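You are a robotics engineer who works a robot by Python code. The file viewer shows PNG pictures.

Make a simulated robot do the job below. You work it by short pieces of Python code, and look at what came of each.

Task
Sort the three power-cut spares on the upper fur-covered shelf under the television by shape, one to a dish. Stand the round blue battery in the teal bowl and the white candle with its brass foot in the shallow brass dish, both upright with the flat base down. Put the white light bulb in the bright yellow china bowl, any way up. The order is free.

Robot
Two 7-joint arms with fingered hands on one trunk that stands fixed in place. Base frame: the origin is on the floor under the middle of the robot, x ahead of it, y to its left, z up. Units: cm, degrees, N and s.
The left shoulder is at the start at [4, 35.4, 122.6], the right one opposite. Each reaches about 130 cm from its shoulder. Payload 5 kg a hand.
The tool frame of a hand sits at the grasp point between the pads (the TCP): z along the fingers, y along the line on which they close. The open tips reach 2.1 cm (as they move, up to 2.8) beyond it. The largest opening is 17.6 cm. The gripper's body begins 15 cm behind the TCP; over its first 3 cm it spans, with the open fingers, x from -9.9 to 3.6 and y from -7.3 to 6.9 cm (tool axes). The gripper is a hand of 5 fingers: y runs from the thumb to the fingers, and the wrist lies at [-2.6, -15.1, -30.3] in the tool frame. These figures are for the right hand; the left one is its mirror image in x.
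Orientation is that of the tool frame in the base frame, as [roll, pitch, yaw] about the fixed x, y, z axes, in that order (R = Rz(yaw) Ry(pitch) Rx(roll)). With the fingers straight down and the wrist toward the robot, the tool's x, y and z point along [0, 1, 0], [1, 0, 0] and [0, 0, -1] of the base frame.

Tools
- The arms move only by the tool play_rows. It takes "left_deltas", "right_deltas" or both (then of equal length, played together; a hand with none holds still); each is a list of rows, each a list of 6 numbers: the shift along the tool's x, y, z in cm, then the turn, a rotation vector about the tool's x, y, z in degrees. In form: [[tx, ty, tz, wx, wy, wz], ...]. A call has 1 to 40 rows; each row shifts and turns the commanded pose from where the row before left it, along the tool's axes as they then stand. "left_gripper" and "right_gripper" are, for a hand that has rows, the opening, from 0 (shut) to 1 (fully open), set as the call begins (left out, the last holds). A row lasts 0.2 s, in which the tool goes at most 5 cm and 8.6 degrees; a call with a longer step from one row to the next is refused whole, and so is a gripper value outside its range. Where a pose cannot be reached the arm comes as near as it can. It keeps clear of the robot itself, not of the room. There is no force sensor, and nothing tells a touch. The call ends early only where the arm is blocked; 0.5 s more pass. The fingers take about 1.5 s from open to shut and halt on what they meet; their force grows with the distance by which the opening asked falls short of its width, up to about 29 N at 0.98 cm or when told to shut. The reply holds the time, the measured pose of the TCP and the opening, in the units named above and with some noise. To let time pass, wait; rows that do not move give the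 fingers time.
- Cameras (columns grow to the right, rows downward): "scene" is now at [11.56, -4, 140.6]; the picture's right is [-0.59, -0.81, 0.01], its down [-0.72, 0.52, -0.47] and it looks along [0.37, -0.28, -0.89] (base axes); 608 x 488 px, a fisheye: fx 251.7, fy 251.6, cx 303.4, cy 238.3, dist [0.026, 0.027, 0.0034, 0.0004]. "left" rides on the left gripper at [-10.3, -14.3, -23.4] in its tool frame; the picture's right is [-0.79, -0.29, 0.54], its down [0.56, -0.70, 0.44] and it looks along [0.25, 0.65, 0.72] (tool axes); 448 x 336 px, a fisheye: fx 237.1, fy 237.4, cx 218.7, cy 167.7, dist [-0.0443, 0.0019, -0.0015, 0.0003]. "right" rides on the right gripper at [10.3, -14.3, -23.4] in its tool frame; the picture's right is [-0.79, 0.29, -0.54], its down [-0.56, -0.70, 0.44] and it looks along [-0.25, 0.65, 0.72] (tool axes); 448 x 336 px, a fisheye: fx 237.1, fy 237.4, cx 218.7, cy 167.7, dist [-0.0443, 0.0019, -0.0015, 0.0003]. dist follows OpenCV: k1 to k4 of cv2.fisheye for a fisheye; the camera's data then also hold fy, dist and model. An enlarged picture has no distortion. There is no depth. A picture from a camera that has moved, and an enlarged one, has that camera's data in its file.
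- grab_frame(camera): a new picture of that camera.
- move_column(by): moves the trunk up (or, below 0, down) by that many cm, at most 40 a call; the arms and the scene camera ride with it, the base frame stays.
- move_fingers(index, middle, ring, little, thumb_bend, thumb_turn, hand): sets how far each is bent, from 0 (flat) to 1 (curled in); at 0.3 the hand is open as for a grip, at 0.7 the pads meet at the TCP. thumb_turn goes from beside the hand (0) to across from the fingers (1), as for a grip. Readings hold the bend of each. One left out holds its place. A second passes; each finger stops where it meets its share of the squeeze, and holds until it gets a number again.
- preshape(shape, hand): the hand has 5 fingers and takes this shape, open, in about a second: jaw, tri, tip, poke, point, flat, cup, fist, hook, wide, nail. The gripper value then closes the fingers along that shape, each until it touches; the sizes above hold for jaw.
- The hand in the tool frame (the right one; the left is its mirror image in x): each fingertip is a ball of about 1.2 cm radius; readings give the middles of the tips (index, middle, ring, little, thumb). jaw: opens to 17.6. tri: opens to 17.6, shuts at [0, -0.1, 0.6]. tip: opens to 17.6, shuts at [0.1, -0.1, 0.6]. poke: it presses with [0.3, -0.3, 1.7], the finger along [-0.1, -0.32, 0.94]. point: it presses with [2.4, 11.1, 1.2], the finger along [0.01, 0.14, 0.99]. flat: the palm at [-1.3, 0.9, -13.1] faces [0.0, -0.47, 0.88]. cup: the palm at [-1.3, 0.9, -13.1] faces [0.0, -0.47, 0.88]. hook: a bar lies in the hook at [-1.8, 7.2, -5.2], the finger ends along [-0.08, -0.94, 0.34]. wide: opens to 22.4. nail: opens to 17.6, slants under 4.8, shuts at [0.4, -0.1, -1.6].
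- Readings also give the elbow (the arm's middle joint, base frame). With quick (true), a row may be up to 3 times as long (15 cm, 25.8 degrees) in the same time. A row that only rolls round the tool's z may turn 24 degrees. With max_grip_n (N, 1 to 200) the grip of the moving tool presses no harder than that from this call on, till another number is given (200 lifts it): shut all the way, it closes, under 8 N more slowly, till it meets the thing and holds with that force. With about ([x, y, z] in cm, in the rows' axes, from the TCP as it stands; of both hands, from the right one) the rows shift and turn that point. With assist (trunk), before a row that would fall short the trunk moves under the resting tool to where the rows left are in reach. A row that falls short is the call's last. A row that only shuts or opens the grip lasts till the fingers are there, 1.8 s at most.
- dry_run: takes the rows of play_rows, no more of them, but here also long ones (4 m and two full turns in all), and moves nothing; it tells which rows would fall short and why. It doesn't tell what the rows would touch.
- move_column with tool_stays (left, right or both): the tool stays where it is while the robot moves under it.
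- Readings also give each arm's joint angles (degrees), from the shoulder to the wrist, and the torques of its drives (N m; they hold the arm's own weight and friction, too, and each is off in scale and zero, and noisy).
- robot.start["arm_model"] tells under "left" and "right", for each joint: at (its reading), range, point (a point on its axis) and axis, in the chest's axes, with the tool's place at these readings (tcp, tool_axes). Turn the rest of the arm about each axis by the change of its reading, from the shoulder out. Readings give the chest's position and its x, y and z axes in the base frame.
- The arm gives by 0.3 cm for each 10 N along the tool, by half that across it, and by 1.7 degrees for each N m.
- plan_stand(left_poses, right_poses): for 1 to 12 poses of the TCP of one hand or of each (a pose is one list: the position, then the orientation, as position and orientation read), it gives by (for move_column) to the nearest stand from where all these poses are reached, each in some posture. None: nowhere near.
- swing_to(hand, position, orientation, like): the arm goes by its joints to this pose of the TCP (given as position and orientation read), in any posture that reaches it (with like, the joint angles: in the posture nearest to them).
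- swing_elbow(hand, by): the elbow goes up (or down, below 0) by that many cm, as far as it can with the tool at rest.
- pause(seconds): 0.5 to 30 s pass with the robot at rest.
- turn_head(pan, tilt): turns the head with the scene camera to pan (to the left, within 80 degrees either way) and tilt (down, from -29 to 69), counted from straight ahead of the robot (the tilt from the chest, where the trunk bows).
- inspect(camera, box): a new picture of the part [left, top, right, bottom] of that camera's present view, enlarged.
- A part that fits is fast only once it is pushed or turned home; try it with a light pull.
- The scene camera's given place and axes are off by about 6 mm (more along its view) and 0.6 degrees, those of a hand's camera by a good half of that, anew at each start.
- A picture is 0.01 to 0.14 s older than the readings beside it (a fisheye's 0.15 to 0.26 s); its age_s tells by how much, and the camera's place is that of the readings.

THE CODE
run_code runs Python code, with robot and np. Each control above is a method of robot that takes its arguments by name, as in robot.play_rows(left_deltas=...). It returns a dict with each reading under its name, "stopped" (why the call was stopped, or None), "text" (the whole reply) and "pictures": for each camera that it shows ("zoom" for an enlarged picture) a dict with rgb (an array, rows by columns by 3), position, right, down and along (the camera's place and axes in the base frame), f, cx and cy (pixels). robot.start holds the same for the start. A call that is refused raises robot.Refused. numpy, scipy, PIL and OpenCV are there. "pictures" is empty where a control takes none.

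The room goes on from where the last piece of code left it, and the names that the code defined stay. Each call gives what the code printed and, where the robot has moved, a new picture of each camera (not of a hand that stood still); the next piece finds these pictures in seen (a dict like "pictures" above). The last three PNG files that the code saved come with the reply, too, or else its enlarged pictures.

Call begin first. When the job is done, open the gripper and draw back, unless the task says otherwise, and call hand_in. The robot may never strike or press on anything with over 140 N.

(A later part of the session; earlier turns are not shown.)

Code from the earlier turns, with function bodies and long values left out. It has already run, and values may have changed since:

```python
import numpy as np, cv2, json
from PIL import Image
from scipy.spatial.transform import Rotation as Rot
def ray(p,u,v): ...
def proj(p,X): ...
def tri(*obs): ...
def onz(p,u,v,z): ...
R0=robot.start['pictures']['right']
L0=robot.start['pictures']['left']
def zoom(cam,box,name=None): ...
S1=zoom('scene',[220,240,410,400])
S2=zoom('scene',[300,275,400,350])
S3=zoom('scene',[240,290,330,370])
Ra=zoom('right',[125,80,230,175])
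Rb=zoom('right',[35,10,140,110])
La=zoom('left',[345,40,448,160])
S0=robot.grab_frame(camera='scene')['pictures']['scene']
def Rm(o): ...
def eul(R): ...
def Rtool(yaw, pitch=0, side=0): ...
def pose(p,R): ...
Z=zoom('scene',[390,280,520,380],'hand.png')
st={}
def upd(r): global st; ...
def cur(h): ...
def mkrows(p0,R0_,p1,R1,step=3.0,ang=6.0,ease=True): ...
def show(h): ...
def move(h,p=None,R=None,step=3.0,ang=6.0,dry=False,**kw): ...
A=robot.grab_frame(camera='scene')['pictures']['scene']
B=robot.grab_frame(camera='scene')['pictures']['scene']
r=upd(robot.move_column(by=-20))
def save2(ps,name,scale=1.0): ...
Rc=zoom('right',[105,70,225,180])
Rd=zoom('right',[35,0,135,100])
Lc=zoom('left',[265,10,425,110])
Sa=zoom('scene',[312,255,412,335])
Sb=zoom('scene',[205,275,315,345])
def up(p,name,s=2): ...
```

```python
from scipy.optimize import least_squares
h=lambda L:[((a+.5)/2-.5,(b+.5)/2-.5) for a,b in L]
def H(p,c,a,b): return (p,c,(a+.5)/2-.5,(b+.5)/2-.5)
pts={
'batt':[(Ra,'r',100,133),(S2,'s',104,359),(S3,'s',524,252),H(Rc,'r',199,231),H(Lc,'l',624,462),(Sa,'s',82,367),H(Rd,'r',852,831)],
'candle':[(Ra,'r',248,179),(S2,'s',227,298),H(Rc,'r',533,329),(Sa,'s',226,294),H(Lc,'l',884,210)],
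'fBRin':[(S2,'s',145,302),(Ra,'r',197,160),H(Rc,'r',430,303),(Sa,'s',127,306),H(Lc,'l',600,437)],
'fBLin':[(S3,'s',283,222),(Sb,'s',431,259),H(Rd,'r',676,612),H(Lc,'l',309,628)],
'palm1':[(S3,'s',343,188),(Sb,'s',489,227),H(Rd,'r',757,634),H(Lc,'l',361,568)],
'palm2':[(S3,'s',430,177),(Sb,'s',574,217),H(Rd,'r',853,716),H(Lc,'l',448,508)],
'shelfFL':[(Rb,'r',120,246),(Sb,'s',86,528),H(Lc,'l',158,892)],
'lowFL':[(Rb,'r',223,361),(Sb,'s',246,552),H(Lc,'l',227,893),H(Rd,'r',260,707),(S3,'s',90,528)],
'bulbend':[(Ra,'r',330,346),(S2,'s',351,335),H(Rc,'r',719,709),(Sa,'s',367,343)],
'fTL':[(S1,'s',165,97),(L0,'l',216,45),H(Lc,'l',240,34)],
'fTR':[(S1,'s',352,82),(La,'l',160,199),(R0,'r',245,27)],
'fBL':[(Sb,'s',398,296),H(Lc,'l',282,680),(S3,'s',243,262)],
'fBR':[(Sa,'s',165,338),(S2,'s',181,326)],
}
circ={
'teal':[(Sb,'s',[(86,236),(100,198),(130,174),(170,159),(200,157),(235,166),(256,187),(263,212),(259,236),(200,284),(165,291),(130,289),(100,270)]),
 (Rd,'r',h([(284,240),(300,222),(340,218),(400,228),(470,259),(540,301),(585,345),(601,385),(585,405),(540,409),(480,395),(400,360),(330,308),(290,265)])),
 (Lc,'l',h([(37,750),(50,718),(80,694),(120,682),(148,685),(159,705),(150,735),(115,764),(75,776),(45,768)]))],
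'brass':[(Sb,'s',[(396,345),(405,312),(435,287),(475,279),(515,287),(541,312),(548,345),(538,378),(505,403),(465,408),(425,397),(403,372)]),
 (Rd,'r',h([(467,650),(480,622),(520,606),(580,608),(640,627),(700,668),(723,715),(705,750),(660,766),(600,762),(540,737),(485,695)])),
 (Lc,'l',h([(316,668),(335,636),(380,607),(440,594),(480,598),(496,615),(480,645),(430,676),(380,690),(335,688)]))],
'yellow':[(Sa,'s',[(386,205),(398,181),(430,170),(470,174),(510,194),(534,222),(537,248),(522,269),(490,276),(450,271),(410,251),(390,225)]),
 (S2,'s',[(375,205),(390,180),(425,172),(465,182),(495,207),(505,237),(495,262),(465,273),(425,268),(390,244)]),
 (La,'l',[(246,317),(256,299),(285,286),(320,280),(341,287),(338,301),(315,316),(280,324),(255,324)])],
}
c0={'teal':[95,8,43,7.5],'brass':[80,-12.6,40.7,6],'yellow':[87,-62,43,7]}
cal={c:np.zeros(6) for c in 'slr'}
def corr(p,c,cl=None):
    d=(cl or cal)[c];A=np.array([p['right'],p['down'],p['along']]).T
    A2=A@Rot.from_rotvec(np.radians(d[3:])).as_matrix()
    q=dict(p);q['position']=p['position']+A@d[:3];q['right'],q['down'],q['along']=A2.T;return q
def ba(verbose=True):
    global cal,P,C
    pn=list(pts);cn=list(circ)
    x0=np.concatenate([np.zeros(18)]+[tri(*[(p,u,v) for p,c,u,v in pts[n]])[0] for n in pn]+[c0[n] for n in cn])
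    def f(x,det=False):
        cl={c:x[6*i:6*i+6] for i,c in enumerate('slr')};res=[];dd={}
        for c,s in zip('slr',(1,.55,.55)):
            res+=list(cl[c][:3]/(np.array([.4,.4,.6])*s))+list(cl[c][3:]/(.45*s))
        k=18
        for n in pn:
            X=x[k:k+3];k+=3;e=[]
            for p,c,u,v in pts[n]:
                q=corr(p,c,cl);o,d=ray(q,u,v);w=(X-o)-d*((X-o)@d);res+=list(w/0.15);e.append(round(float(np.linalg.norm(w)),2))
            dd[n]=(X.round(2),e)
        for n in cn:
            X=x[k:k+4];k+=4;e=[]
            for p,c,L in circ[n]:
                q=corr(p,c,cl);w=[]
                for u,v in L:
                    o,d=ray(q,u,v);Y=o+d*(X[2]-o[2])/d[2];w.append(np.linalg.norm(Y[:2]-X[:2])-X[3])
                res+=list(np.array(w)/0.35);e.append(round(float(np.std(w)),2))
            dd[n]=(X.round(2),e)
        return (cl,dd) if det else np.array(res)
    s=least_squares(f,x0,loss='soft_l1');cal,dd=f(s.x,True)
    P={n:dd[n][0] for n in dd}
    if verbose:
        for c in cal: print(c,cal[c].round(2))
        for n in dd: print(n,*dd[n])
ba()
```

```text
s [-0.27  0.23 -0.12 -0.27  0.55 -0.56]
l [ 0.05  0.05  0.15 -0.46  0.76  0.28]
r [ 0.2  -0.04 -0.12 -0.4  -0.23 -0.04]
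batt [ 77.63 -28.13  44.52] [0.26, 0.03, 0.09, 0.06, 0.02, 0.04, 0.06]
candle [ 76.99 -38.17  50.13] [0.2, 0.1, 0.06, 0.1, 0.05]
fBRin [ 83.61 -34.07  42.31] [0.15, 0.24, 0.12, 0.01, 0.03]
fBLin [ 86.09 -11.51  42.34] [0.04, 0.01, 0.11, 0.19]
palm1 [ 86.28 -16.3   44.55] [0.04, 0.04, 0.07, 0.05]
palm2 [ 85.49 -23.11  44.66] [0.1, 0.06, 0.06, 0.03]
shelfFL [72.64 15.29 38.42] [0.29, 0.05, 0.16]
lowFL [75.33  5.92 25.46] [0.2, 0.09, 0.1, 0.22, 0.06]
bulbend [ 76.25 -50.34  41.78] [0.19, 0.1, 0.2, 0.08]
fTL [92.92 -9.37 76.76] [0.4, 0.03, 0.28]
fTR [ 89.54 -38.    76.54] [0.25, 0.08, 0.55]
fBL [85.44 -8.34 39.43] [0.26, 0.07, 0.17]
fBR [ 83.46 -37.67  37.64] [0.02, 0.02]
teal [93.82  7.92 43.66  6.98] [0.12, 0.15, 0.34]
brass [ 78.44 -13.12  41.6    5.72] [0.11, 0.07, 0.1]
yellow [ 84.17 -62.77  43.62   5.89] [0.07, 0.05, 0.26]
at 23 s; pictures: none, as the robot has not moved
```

```python
print('shelf back L',onz(corr(Sb,'s'),91,215,38.4),'back mid',onz(corr(Sb,'s'),383,178,38.4),onz(corr(Sa,'s'),440,125,38.4))
move('left',[56,46,58],Rtool(-40,5));
move('right',[59,-55,66],Rtool(-45));
r=upd(robot.move_column(by=-12));print(r['text'])
cmd={'left':cur('left'),'right':cur('right')}
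```

```text
shelf back L [101.07  15.51  38.4 ] back mid [99.08 -9.52 38.4 ] [ 99.43 -71.5   38.4 ]
t 25.2 left [56.18, 45.88, 57.98] [174.9, 0.0, 49.6] w 17.57 q [-6.4, 56.2, 16.9, 133.0, 70.9, -64.2, -13.6] elbow [2.14, 77.41, 75.84]
t 27.7 right [58.93, -55.09, 66.21] [179.8, -0.2, 44.7] w 3.55 q [26.0, 57.8, -9.1, 141.3, 30.3, -115.4, 79.4] elbow [17.69, -77.03, 76.41]
time_s: 29.7
left_position: [56.13, 46.1, 46.11]
left_orientation: [175.3, -0.2, 50.1]
left_grip_width: 17.57
left_shape: jaw
left_bend: [0.3, 0.3, 0.3, 0.3, 0.3, 0.97]
left_fingertips: [[-1.07, 9.98, 0.65], [1.91, 10.0, 0.71], [4.76, 10.09, 0.04], [7.5, 9.84, -3.12], [0.02, -10.12, 0.4]]
left_joint angles: [-9.2, 60.8, 23.6, 136.8, 71.4, -58.2, -10.8]
left_joint torques: [20.02, 30.75, 22.54, 16.92, 0.41, 5.95, -0.3]
left_elbow: [2.22, 79.58, 68.49]
right_position: [59.14, -55.0, 53.94]
right_orientation: [-179.6, -0.1, 45.0]
right_grip_width: 3.55
right_shape: tri
right_bend: [0.62, 0.62, 0.95, 0.96, 0.62, 1.0]
right_fingertips: [[1.51, 2.93, 0.61], [-1.45, 3.11, 0.66], [-4.35, -1.21, -9.65], [-6.31, -1.43, -10.83], [0.05, -3.19, 0.57]]
right_joint angles: [29.7, 60.5, -5.3, 145.0, 32.9, -115.0, 81.8]
right_joint torques: [28.43, 30.82, 22.69, 10.34, -4.69, 1.08, -0.54]
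right_elbow: [18.29, -78.96, 65.95]
trunk travel left (down, up): [-6.5, 73.6]
chest position: [11.02, -0.11, 91.1]
chest axes: [[0.9176, 0.0, -0.3975], [0.0, 1.0, 0.0], [0.3975, 0.0, 0.9176]]
head pan, tilt: [-15.0, 34.9]
at 30 s; pictures: scene, right, left
```

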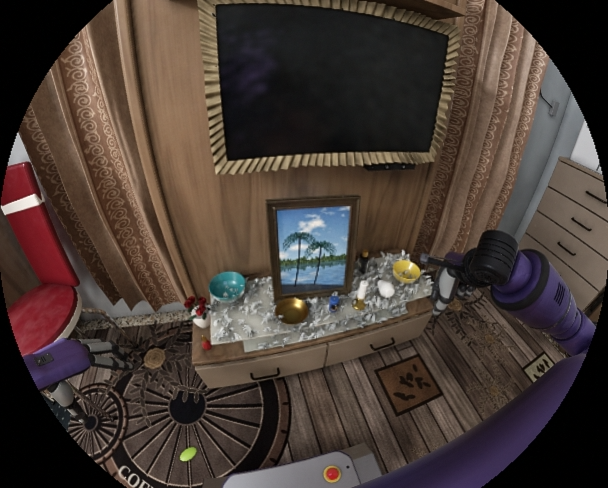

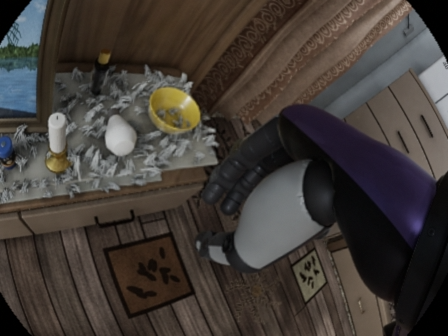

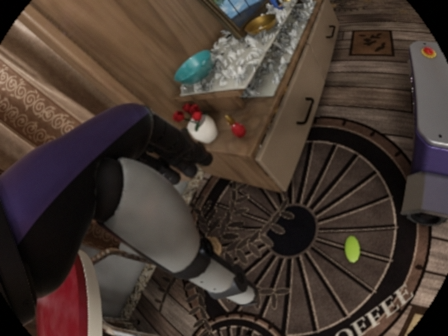

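```python
AM=robot.start['arm_model']
def fk(hd,q,chest=None):
    m=AM[hd];R=np.eye(3);t=np.zeros(3);js=[]
    for i in range(7):
        a=np.array(m['axis'][i]);a=a/np.linalg.norm(a);p=np.array(m['point'][i])
        js.append(R@p+t)
        Ri=Rot.from_rotvec(a*np.radians(q[i]-m['at'][i])).as_matrix()
        t=R@(p-Ri@p)+t;R=R@Ri
    cp,cA=chest or (np.array(st['chest position']),np.array(st['chest axes']).T)
    return cp+cA@(R@np.array(m['tcp'])+t),cA@R@np.array(m['tool_axes']).T,[cp+cA@j for j in js]
p,R,js=fk('right',st['right_joint angles']);print(p,eul(R),js[3])
def ik(hd,p,R,q0=None,chest=None):
    m=AM[hd];lo,hi=np.array(m['range']).T
    q0=np.array(st[hd+'_joint angles']) if q0 is None else np.array(q0)
    def f(q):
        a,B,_=fk(hd,q,chest)
        return np.concatenate([a-p,np.degrees(Rot.from_matrix(B.T@R).as_rotvec()),0.03*np.maximum(0,20-(q-lo)),0.03*np.maximum(0,20-(hi-q)),0.002*(q-q0)])
    s=least_squares(f,np.clip(q0,lo+1,hi-1),bounds=(lo,hi),max_nfev=60)
    return s.x,np.abs(f(s.x)[:6]).max(),fk(hd,s.x,chest)[2]
for name,p in [('bulb',(79,-50.3,41)),('yellow',(83,-62.8,46)),('candle',(77,-38.2,47.5)),('brass',(78.4,-13.1,48)),('batt',(77.6,-28.1,42.5)),('teal',(93.8,7.9,43.5))]:
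    for yaw,pt,sd in ((0,0,0),(-30,0,0),(-60,0,0),(-75,0,0),(-90,0,0),(-75,0,12)):
        q,e,js=ik('right',np.array(p),Rtool(yaw,pt,sd))
        print(name,yaw,pt,sd,q.round(0),round(e,2),js[3].round(0))
Re=zoom('right',[90,70,215,170],None);up(Re,'a.png')
```

```text
[ 57.90668579 -55.1318848   54.75719085] [179.66486641  -0.67766152  44.95857436] [ 17.79726667 -78.79636015  66.21943979]
bulb 0 0 0 [ 40.  52. -20. 114.  38. -73.  32.] 0.0 [ 24. -74.  61.]
bulb -30 0 0 [ 45.  46. -26. 115.  20. -93.  62.] 0.0 [ 28. -70.  58.]
bulb -60 0 0 [ 94.  55. -89. 110.  42. -97. 117.] 0.0 [ 41. -74.  80.]
bulb -75 0 0 [ 109.   49. -108.  105.   55.  -97.  135.] 0.0 [ 46. -71.  87.]
bulb -90 0 0 [ 115.   44. -116.   99.   68.  -97.  149.] 0.0 [ 50. -68.  91.]
bulb -75 0 12 [  39.   -5.    7.  113.  -38. -100.   56.] 0.0 [ 29. -31.  44.]
yellow 0 0 0 [ 43.  55. -11. 103.  48. -72.  18.] 0.0 [ 25. -76.  64.]
yellow -30 0 0 [ 47.  52. -18. 107.  29. -87.  52.] 0.0 [ 28. -74.  63.]
yellow -60 0 0 [ 77.  60. -60. 103.  36. -97.  96.] 0.0 [ 35. -77.  76.]
yellow -75 0 0 [100.  58. -89.  98.  49. -98. 116.] 0.02 [ 40. -76.  84.]
yellow -90 0 0 [ 114.   52. -109.   92.   63.  -97.  132.] 0.0 [ 44. -73.  90.]
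yellow -75 0 12 [ 75.  61. -60. 107.  34. -97. 117.] 0.0 [ 33. -78.  76.]
candle 0 0 0 [ 50.  45. -27. 123.  32. -89.  41.] 0.0 [ 31. -69.  59.]
candle -30 0 0 [ 83.  53. -72. 122.  35. -97.  92.] 0.0 [ 40. -73.  75.]
candle -60 0 0 [ 119.   42. -113.  114.   59.  -97.  135.] 0.0 [ 50. -67.  93.]
candle -75 0 0 [ 124.   36. -120.  109.   71.  -97.  148.] 0.0 [ 53. -62.  97.]
candle -90 0 0 [ 125.   32. -122.  103.   82.  -97.  159.] 0.01 [ 54. -59.  98.]
candle -75 0 12 [ 116.   43. -112.  118.   56. -100.  156.] 0.01 [ 50. -67.  92.]
brass 0 0 0 [ 76.  30. -63. 116.  28. -96.  67.] 0.0 [ 48. -57.  65.]
brass -30 0 0 [ 110.   24. -102.  110.   51.  -96.  118.] 0.0 [ 58. -53.  88.]
brass -60 0 0 [ 122.   12. -116.   99.   75.  -96.  147.] 0.0 [ 60. -43.  97.]
brass -75 0 0 [ 124.    8. -119.   92.   86.  -97.  157.] 0.01 [ 60. -39.  99.]
brass -90 0 0 [ 129.    1. -128.   85.  102.  -91.  164.] 0.01 [ 60. -34. 103.]
brass -75 0 12 [  45.  -23.  -22.  102.  -57. -115.   75.] 0.13 [ 31. -15.  50.]
batt 0 0 0 [ 52.  36. -37. 120.  22. -90.  46.] 0.0 [ 34. -63.  55.]
batt -30 0 0 [ 91.  42. -86. 117.  35. -97. 103.] 0.0 [ 48. -66.  76.]
batt -60 0 0 [ 115.   30. -114.  108.   61.  -96.  143.] 0.0 [ 56. -57.  91.]
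batt -75 0 0 [ 118.   25. -118.  102.   72.  -97.  154.] 0.0 [ 58. -54.  93.]
batt -90 0 0 [ 119.   21. -120.   96.   83.  -98.  164.] 0.01 [ 59. -51.  94.]
batt -75 0 12 [  39.  -14.  -13.  111.  -50. -109.   69.] 0.01 [ 28. -23.  45.]
teal 0 0 0 [ 74.  -3. -52.  75.  10. -86.  51.] 0.0 [ 52. -30.  61.]
teal -30 0 0 [ 91.  -5. -77.  63.  27. -96.  93.] 0.0 [ 57. -27.  73.]
teal -60 0 0 [102. -18. -95.  39.  52. -99. 118.] 0.02 [ 57. -17.  81.]
teal -75 0 0 [ 100.  -23.  -91.   27.   51. -103.  124.] 0.98 [ 55. -13.  81.]
teal -90 0 0 [ 101.  -23.  -90.   25.   57. -108.  136.] 2.79 [ 55. -13.  81.]
teal -75 0 12 [ 103.  -16. -100.   46.   56. -100.  142.] 0.02 [ 57. -18.  82.]
at 30 s; pictures: a.png
```

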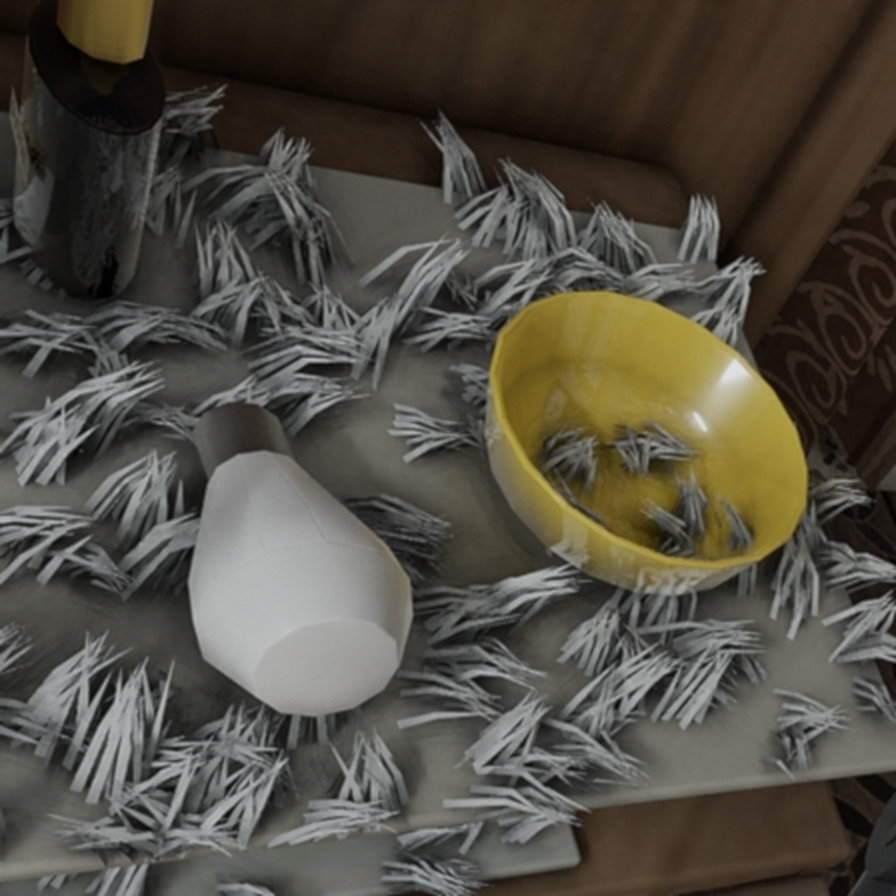

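```python
Sc=zoom('scene',[322,245,432,325]);Rf=zoom('right',[0,95,95,185]);Ld=zoom('left',[170,0,300,90])
up(Sc,'a.png');up(Rf,'b.png');up(Ld,'c.png')
```

```text
at 30 s; pictures: a.png, b.png, c.png
```

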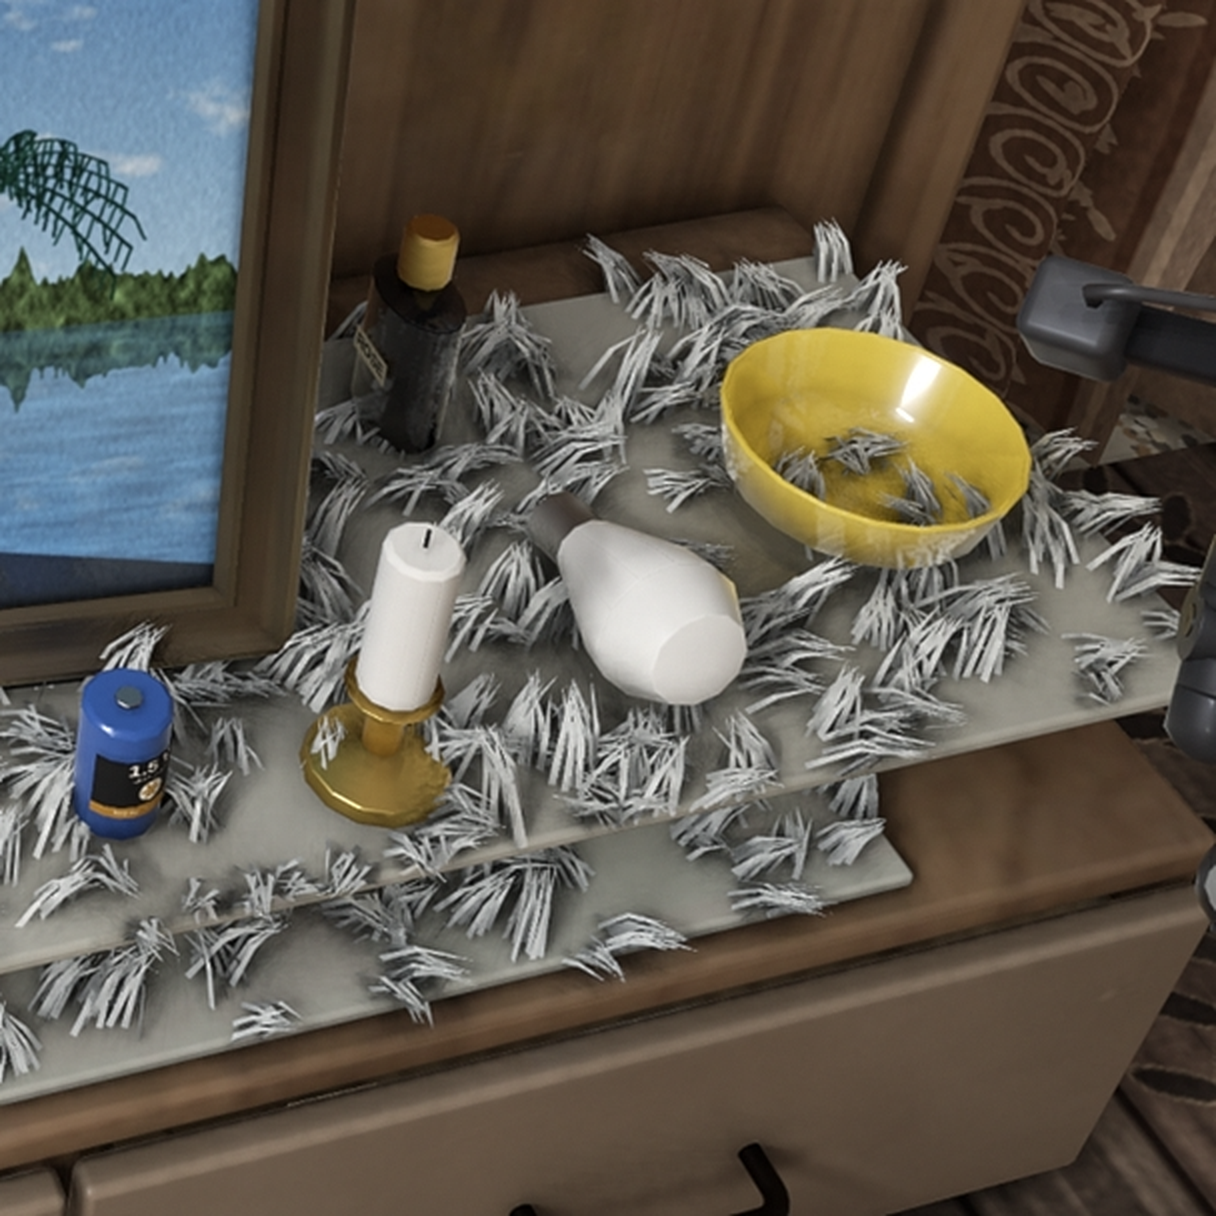

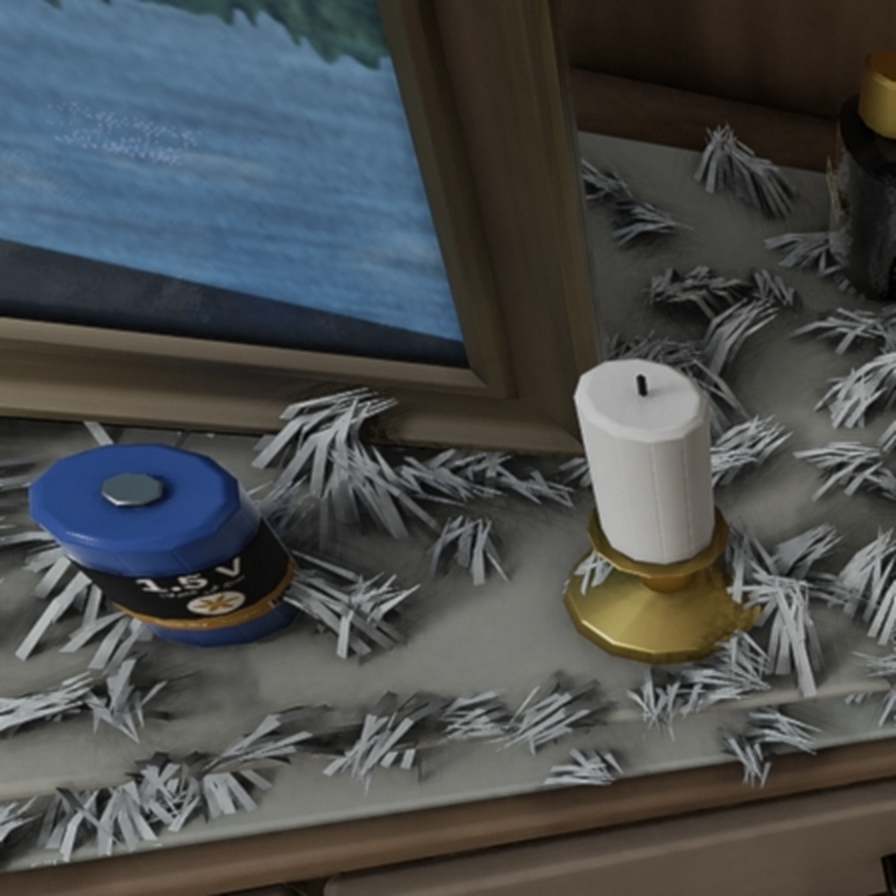

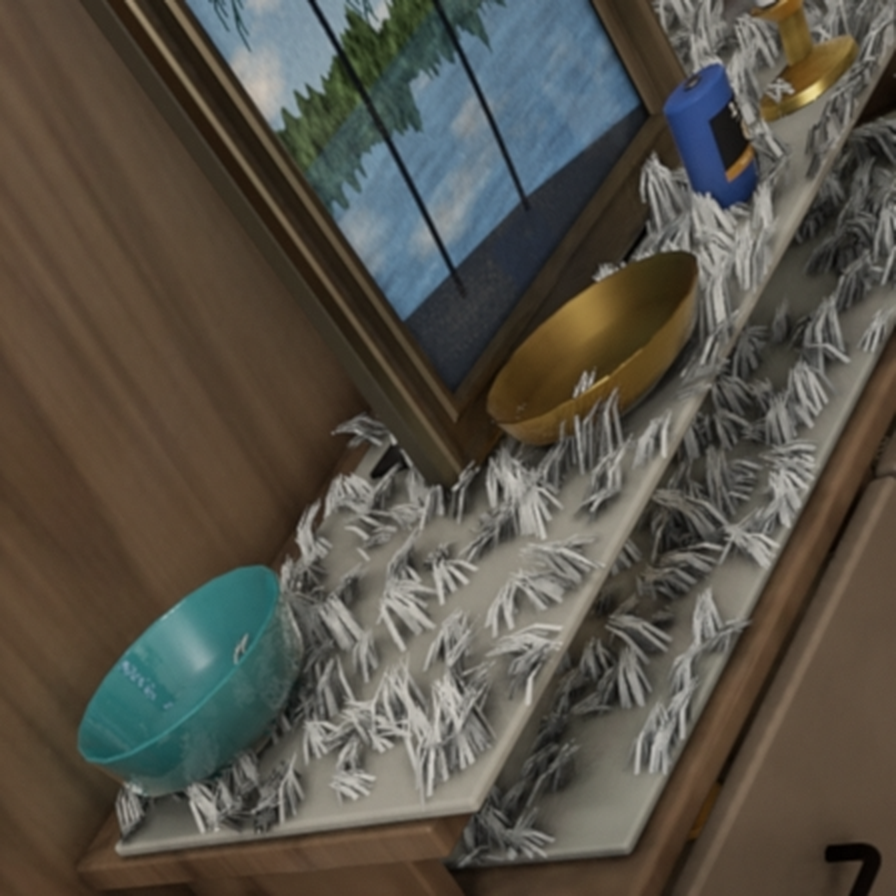

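```python
pts['batt']+=[H(Sc,'s',129,696),H(Rf,'r',133,488),H(Ld,'l',692,82)]
pts['candle']+=[H(Sc,'s',426,546),H(Rf,'r',643,394)]
pts['fBRin']+=[H(Sc,'s',213,586),H(Rf,'r',470,368),H(Ld,'l',648,114)]
pts['fBRin']=[o for o in pts['fBRin'] if o[0] is not Ra and o[0] is not Rc]
pts['fBLin']+=[H(Ld,'l',452,397)]
pts['palm1']+=[H(Ld,'l',463,295)];pts['palm2']+=[H(Ld,'l',527,210)]
pts['shelfFL']+=[H(Ld,'l',476,808)];pts['lowFL']+=[H(Ld,'l',632,849)]
pts['bulbend']+=[H(Re,'r',326,667),H(Sc,'s',697,659)]
pts['bulbneck']=[H(Re,'r',256,453),H(Sc,'s',593,520),H(Rc,'r',770,572),(Sa,'s',320,270)]
pts['fBR']=[(Sa,'s',165,338),H(Sc,'s',293,634),H(Rf,'r',584,455)]
pts['lowFR']=[H(Sc,'s',911,878),H(Re,'r',578,862),(Sa,'s',481,448),(S2,'s',459,416)]
circ['yellow']+=[(Re,'r',h([(488,385),(500,335),(525,305),(575,292),(630,297),(690,322),(745,358),(790,420),(808,480),(798,530),(760,560),(700,568),(640,555),(570,515),(510,445)])),
 (Sc,'s',h([(721,395),(735,358),(775,334),(830,327),(900,340),(970,378),(1015,425),(1031,470),(1015,508),(970,530),(910,533),(840,515),(775,480),(735,440)]))]
circ['teal']+=[(Ld,'l',h([(79,735),(95,690),(140,633),(195,588),(245,566),(272,568),(280,595),(255,645),(200,708),(140,752),(95,763)]))]
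circ['brass']+=[(Ld,'l',h([(487,400),(505,360),(550,315),(610,275),(665,252),(695,255),(697,285),(660,335),(600,383),(540,416),(500,422)]))]
ba()
def lathe(base,axis,prof,n=40):
    axis=np.array(axis,float);axis/=np.linalg.norm(axis)
    u=np.cross(axis,[0.3,1,0.1]);u/=np.linalg.norm(u);v=np.cross(axis,u)
    t=np.linspace(0,2*np.pi,n)
    return [np.array(base)+axis*s+r*(np.outer(np.cos(t),u)+np.outer(np.sin(t),v)) for s,r in prof]
def overlay(p,c,curves,name=None,s=2):
    q=corr(p,c);im=np.array(Image.fromarray(p['rgb']).resize((p['rgb'].shape[1]*s,p['rgb'].shape[0]*s),Image.LANCZOS))
    for cv in curves:
        uv=np.array([(proj(q,X)+.5)*s-.5 for X in cv])
        if np.abs(uv).max()<1e4: cv2.polylines(im,[(uv*16).astype(np.int32)],False,(255,0,255),1,cv2.LINE_AA,4)
    if name: Image.fromarray(im).save(name)
    return im
ZS=38.4
bat=[(0,1.65),(5.9,1.65)];can=[(0,2.8),(0.5,2.8),(4,1.9),(4.2,1.5),(11.7,1.5)]
bax=np.array([10,0.2,-1.9]);bulb=[(0,1.8),(2.2,3),(4.2,2.8),(8,1.4),(10.5,1.3)]
cs=lathe([*P['batt'][:2],ZS],[0,0,1],bat)+lathe([*P['candle'][:2],ZS],[0,0,1],can)+lathe(P['bulbend'],bax,bulb)+lathe(P['yellow'][:3],[0,0,1],[(0,P['yellow'][3])])
overlay(Sc,'s',cs,'a.png');overlay(Re,'r',cs,'b.png');overlay(Rc,'r',cs,'c.png');
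```

```text
s [-0.88  0.46 -0.08 -0.02  0.77 -0.33]
l [-0.08  0.02  0.43 -0.04  0.38  0.45]
r [ 0.12 -0.14  0.02 -0.17 -0.15  0.12]
batt [ 78.1  -27.92  44.43] [0.37, 0.02, 0.09, 0.04, 0.05, 0.12, 0.04, 0.13, 0.04, 0.08]
candle [ 77.38 -37.99  50.05] [0.32, 0.1, 0.06, 0.18, 0.11, 0.07, 0.03]
fBRin [ 84.02 -33.81  42.28] [0.07, 0.08, 0.05, 0.09, 0.04, 0.09]
fBLin [ 86.58 -11.3   42.31] [0.06, 0.04, 0.09, 0.25, 0.11]
palm1 [ 86.73 -16.09  44.61] [0.07, 0.08, 0.06, 0.02, 0.08]
palm2 [ 85.98 -22.92  44.58] [0.09, 0.08, 0.03, 0.11, 0.11]
shelfFL [73.23 15.62 38.35] [0.34, 0.05, 0.1, 0.11]
lowFL [75.84  6.17 25.56] [0.24, 0.06, 0.24, 0.26, 0.13, 0.25]
bulbend [ 76.51 -50.11  41.83] [0.32, 0.11, 0.12, 0.06, 0.07, 0.06]
fTL [93.04 -9.25 77.08] [0.45, 0.05, 0.44]
fTR [ 89.82 -37.86  76.61] [0.21, 0.07, 0.44]
fBL [85.92 -8.12 39.49] [0.24, 0.1, 0.14]
fBR [ 81.55 -36.19  41.11] [0.28, 0.42, 0.05]
bulbneck [ 83.01 -49.37  42.8 ] [0.04, 0.13, 0.36, 0.16]
lowFR [ 75.31 -63.57  25.79] [0.06, 0.11, 0.15, 0.13]
teal [94.2   8.08 43.92  7.01] [0.1, 0.15, 0.35, 0.14]
brass [ 78.92 -12.86  41.57   5.76] [0.13, 0.08, 0.11, 0.16]
yellow [ 84.84 -63.04  43.04   5.97] [0.09, 0.06, 0.27, 0.06, 0.08]
at 30 s; pictures: a.png, b.png, c.png
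```

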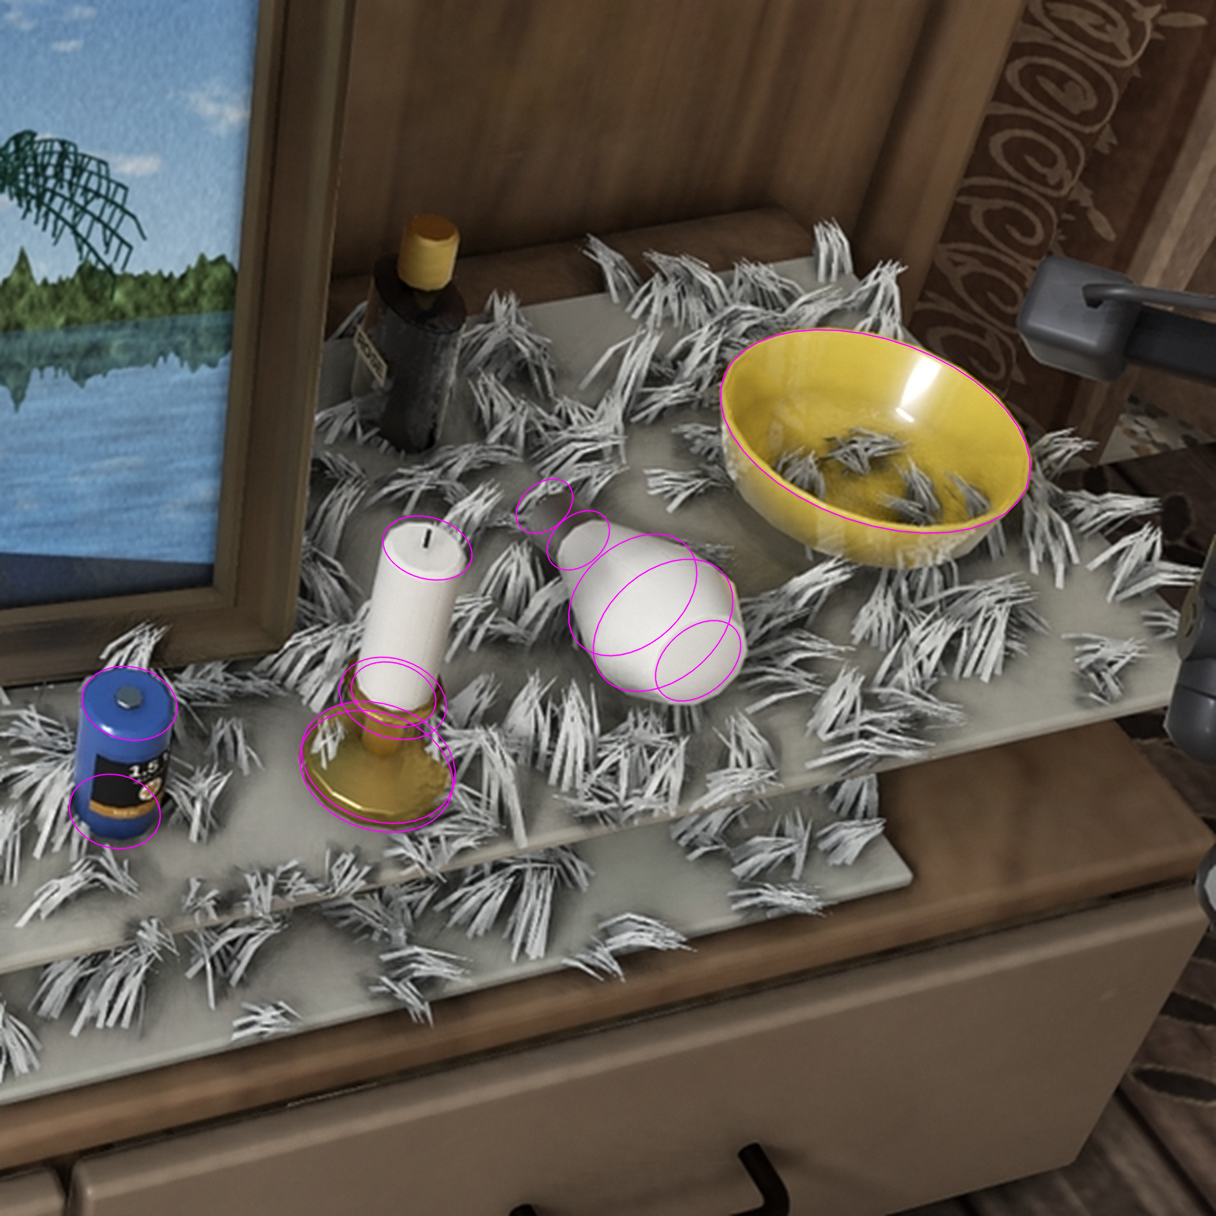

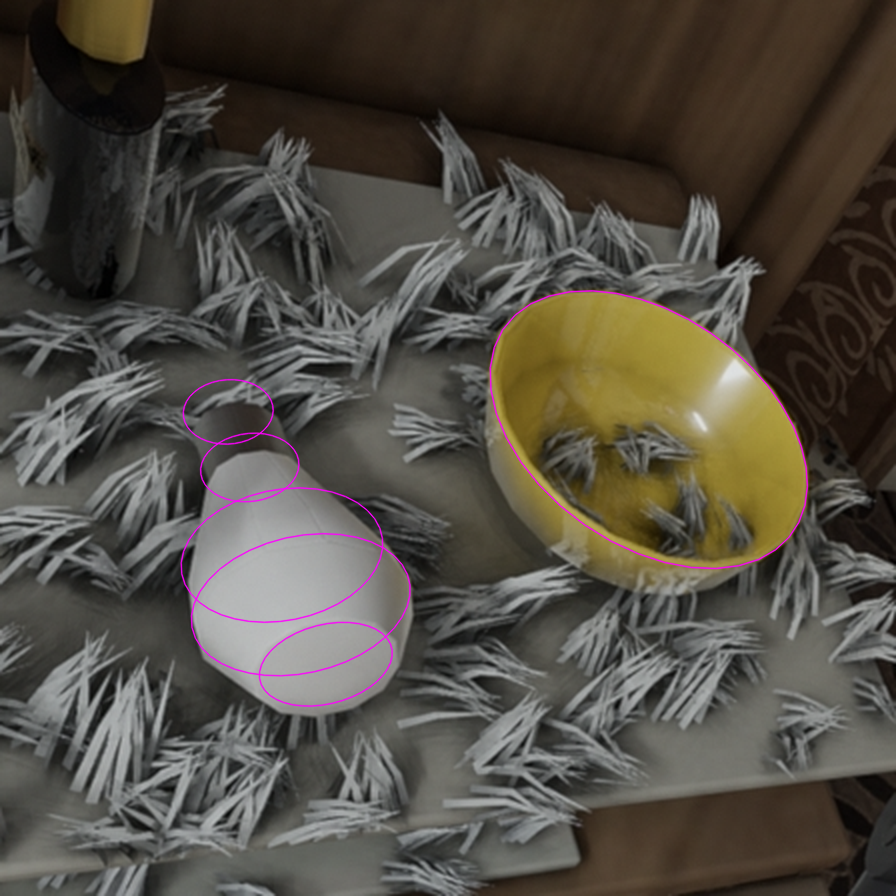

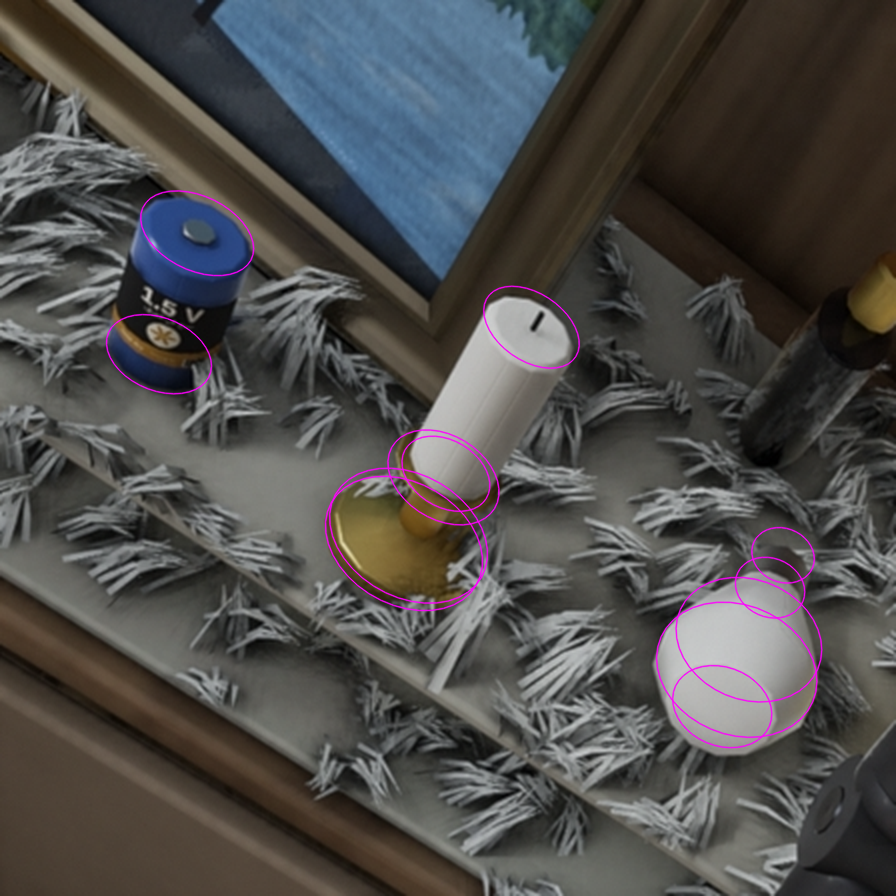

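```python
def drypath(hd,wps):
    p0,R0_=cmd[hd];rows=[]
    for p,R in wps:
        p=np.array(p,float);rows+=mkrows(p0,R0_,p,R,1000,1000,False);p0,R0_=p,R
    q=robot.dry_run(**{hd+'_deltas':rows});print(q['text']);return q
R75=Rtool(-75)
drypath('right',[((68,-52,56),Rtool(-45)),((70,-42,57),R75),((77.4,-38,56),R75),((77.4,-38,48),R75),((77.4,-38,57),R75),((74,-30,57),R75),((74,-13,57),R75),((78.9,-12.9,57),R75),((78.9,-12.9,48.5),R75)])
for p in [(68,-42,57),(77.4,-38,56),(74,-13,57)]:
    q,e,js=ik('right',np.array(p),R75,q0=[120,36,-120,109,71,-97,148]);print(q.round(0),e,js[3].round(0))
for p,ph in [((82.3,-50,41),12),((85.5,-63,43.5),42),((76,-52,52),12)]:
    q,e,js=ik('right',np.array(p),Rtool(90,0,-ph),q0=[40,52,-20,114,38,-73,-60]);print(q.round(0),e,js[3].round(0),js[5].round(0))
```

```text
every row is in reach
right fingertips at the last pose, as now bent (base frame): [[81.1, -15.4, 47.7], [78.3, -16.3, 47.7], [74.4, -12.9, 58.1], [72.4, -13.2, 59.2], [78.1, -9.9, 47.9]]
[ 141.   42. -128.  125.   80.  -96.  152.] 0.0016225061943657693 [ 46. -67. 107.]
[ 136.   35. -124.  110.   80.  -95.  146.] 0.00011570440429409246 [ 51. -61. 105.]
[ 142.    3. -128.  100.  103.  -87.  158.] 0.006057628728517156 [ 56. -36. 113.]
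[ 53.  40. -12.  84.  78. -92. -82.] 0.0002870136890333612 [ 34. -67.  59.] [ 79. -65.  71.]
[  36.   43.    9.   88.   84.  -76. -111.] 0.0004967327358839726 [ 23. -70.  56.] [ 67. -78.  68.]
[ 52.  49.  -9.  97.  88. -95. -72.] 0.00023613237610378113 [ 30. -73.  64.] [ 72. -67.  82.]
at 30 s; pictures: scene
```

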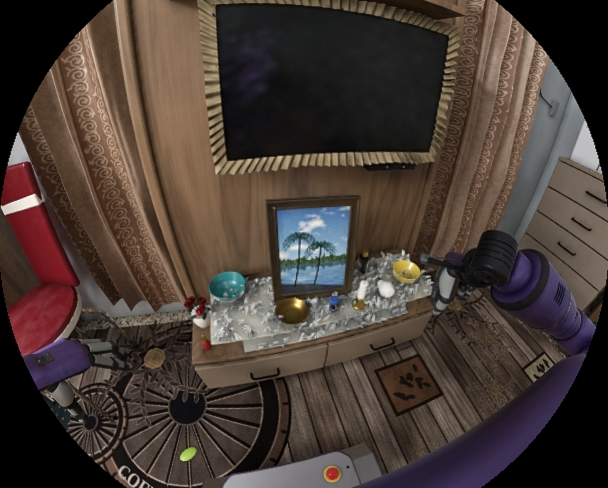

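```python
move('right',(67,-52,56),Rtool(-45),right_gripper=0.35);
move('right',(70,-41,57),R75,step=2,ang=4);
print(st['chest position'],st['right_fingertips'])
```

```text
t 31.4 right [66.92, -51.97, 55.93] [179.8, 0.3, 45.1] w 6.13 q [55.8, 61.3, -29.6, 136.6, 36.7, -115.6, 87.3] elbow [28.36, -78.41, 70.16]
t 34.4 right [69.83, -41.17, 56.88] [179.5, -0.2, 15.2] w 6.14 q [118.2, 48.6, -100.1, 124.7, 69.6, -115.3, 147.6] elbow [47.35, -70.25, 92.91]
[10.94, 0.1, 91.14] [[1.58, 4.25, 0.67], [-1.54, 4.45, 0.69], [-4.35, -1.21, -9.65], [-6.31, -1.43, -10.83], [0.03, -4.51, 0.53]]
at 34 s; pictures: scene, right
```

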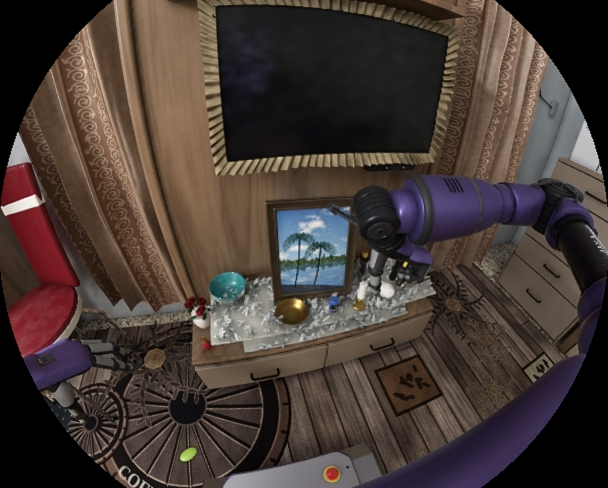

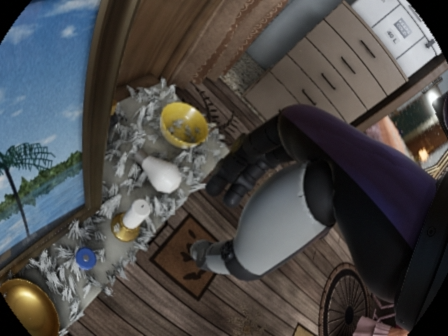

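```python
r=upd(robot.swing_elbow(hand='right',by=10));show('right')
Rg=zoom('right',[55,85,245,285]);Sd=zoom('scene',[320,195,445,320]);Rh=zoom('right',[165,110,325,290])
def ball(p,X,r):
    d=np.array(X)-p['position'];return lathe(X,d,[(0,r)])
def tips(p,hd='right'):
    p0,R=cur(hd);return sum([ball(p,p0+R@np.array(t),1.2) for t in st[hd+'_fingertips']],[])
overlay(Rg,'r',cs,'a.png');overlay(Sd,'s',tips(Sd),'b.png');overlay(Rh,'r',tips(Rh),'c.png');
```

```text
t 36.0 right [69.97, -41.13, 56.57] [179.6, 0.1, 15.3] w 6.14 q [136.7, 43.7, -121.5, 124.7, 77.6, -101.5, 151.9] elbow [47.29, -67.65, 103.5]
at 36 s; pictures: scene, a.png, b.png, c.png
```

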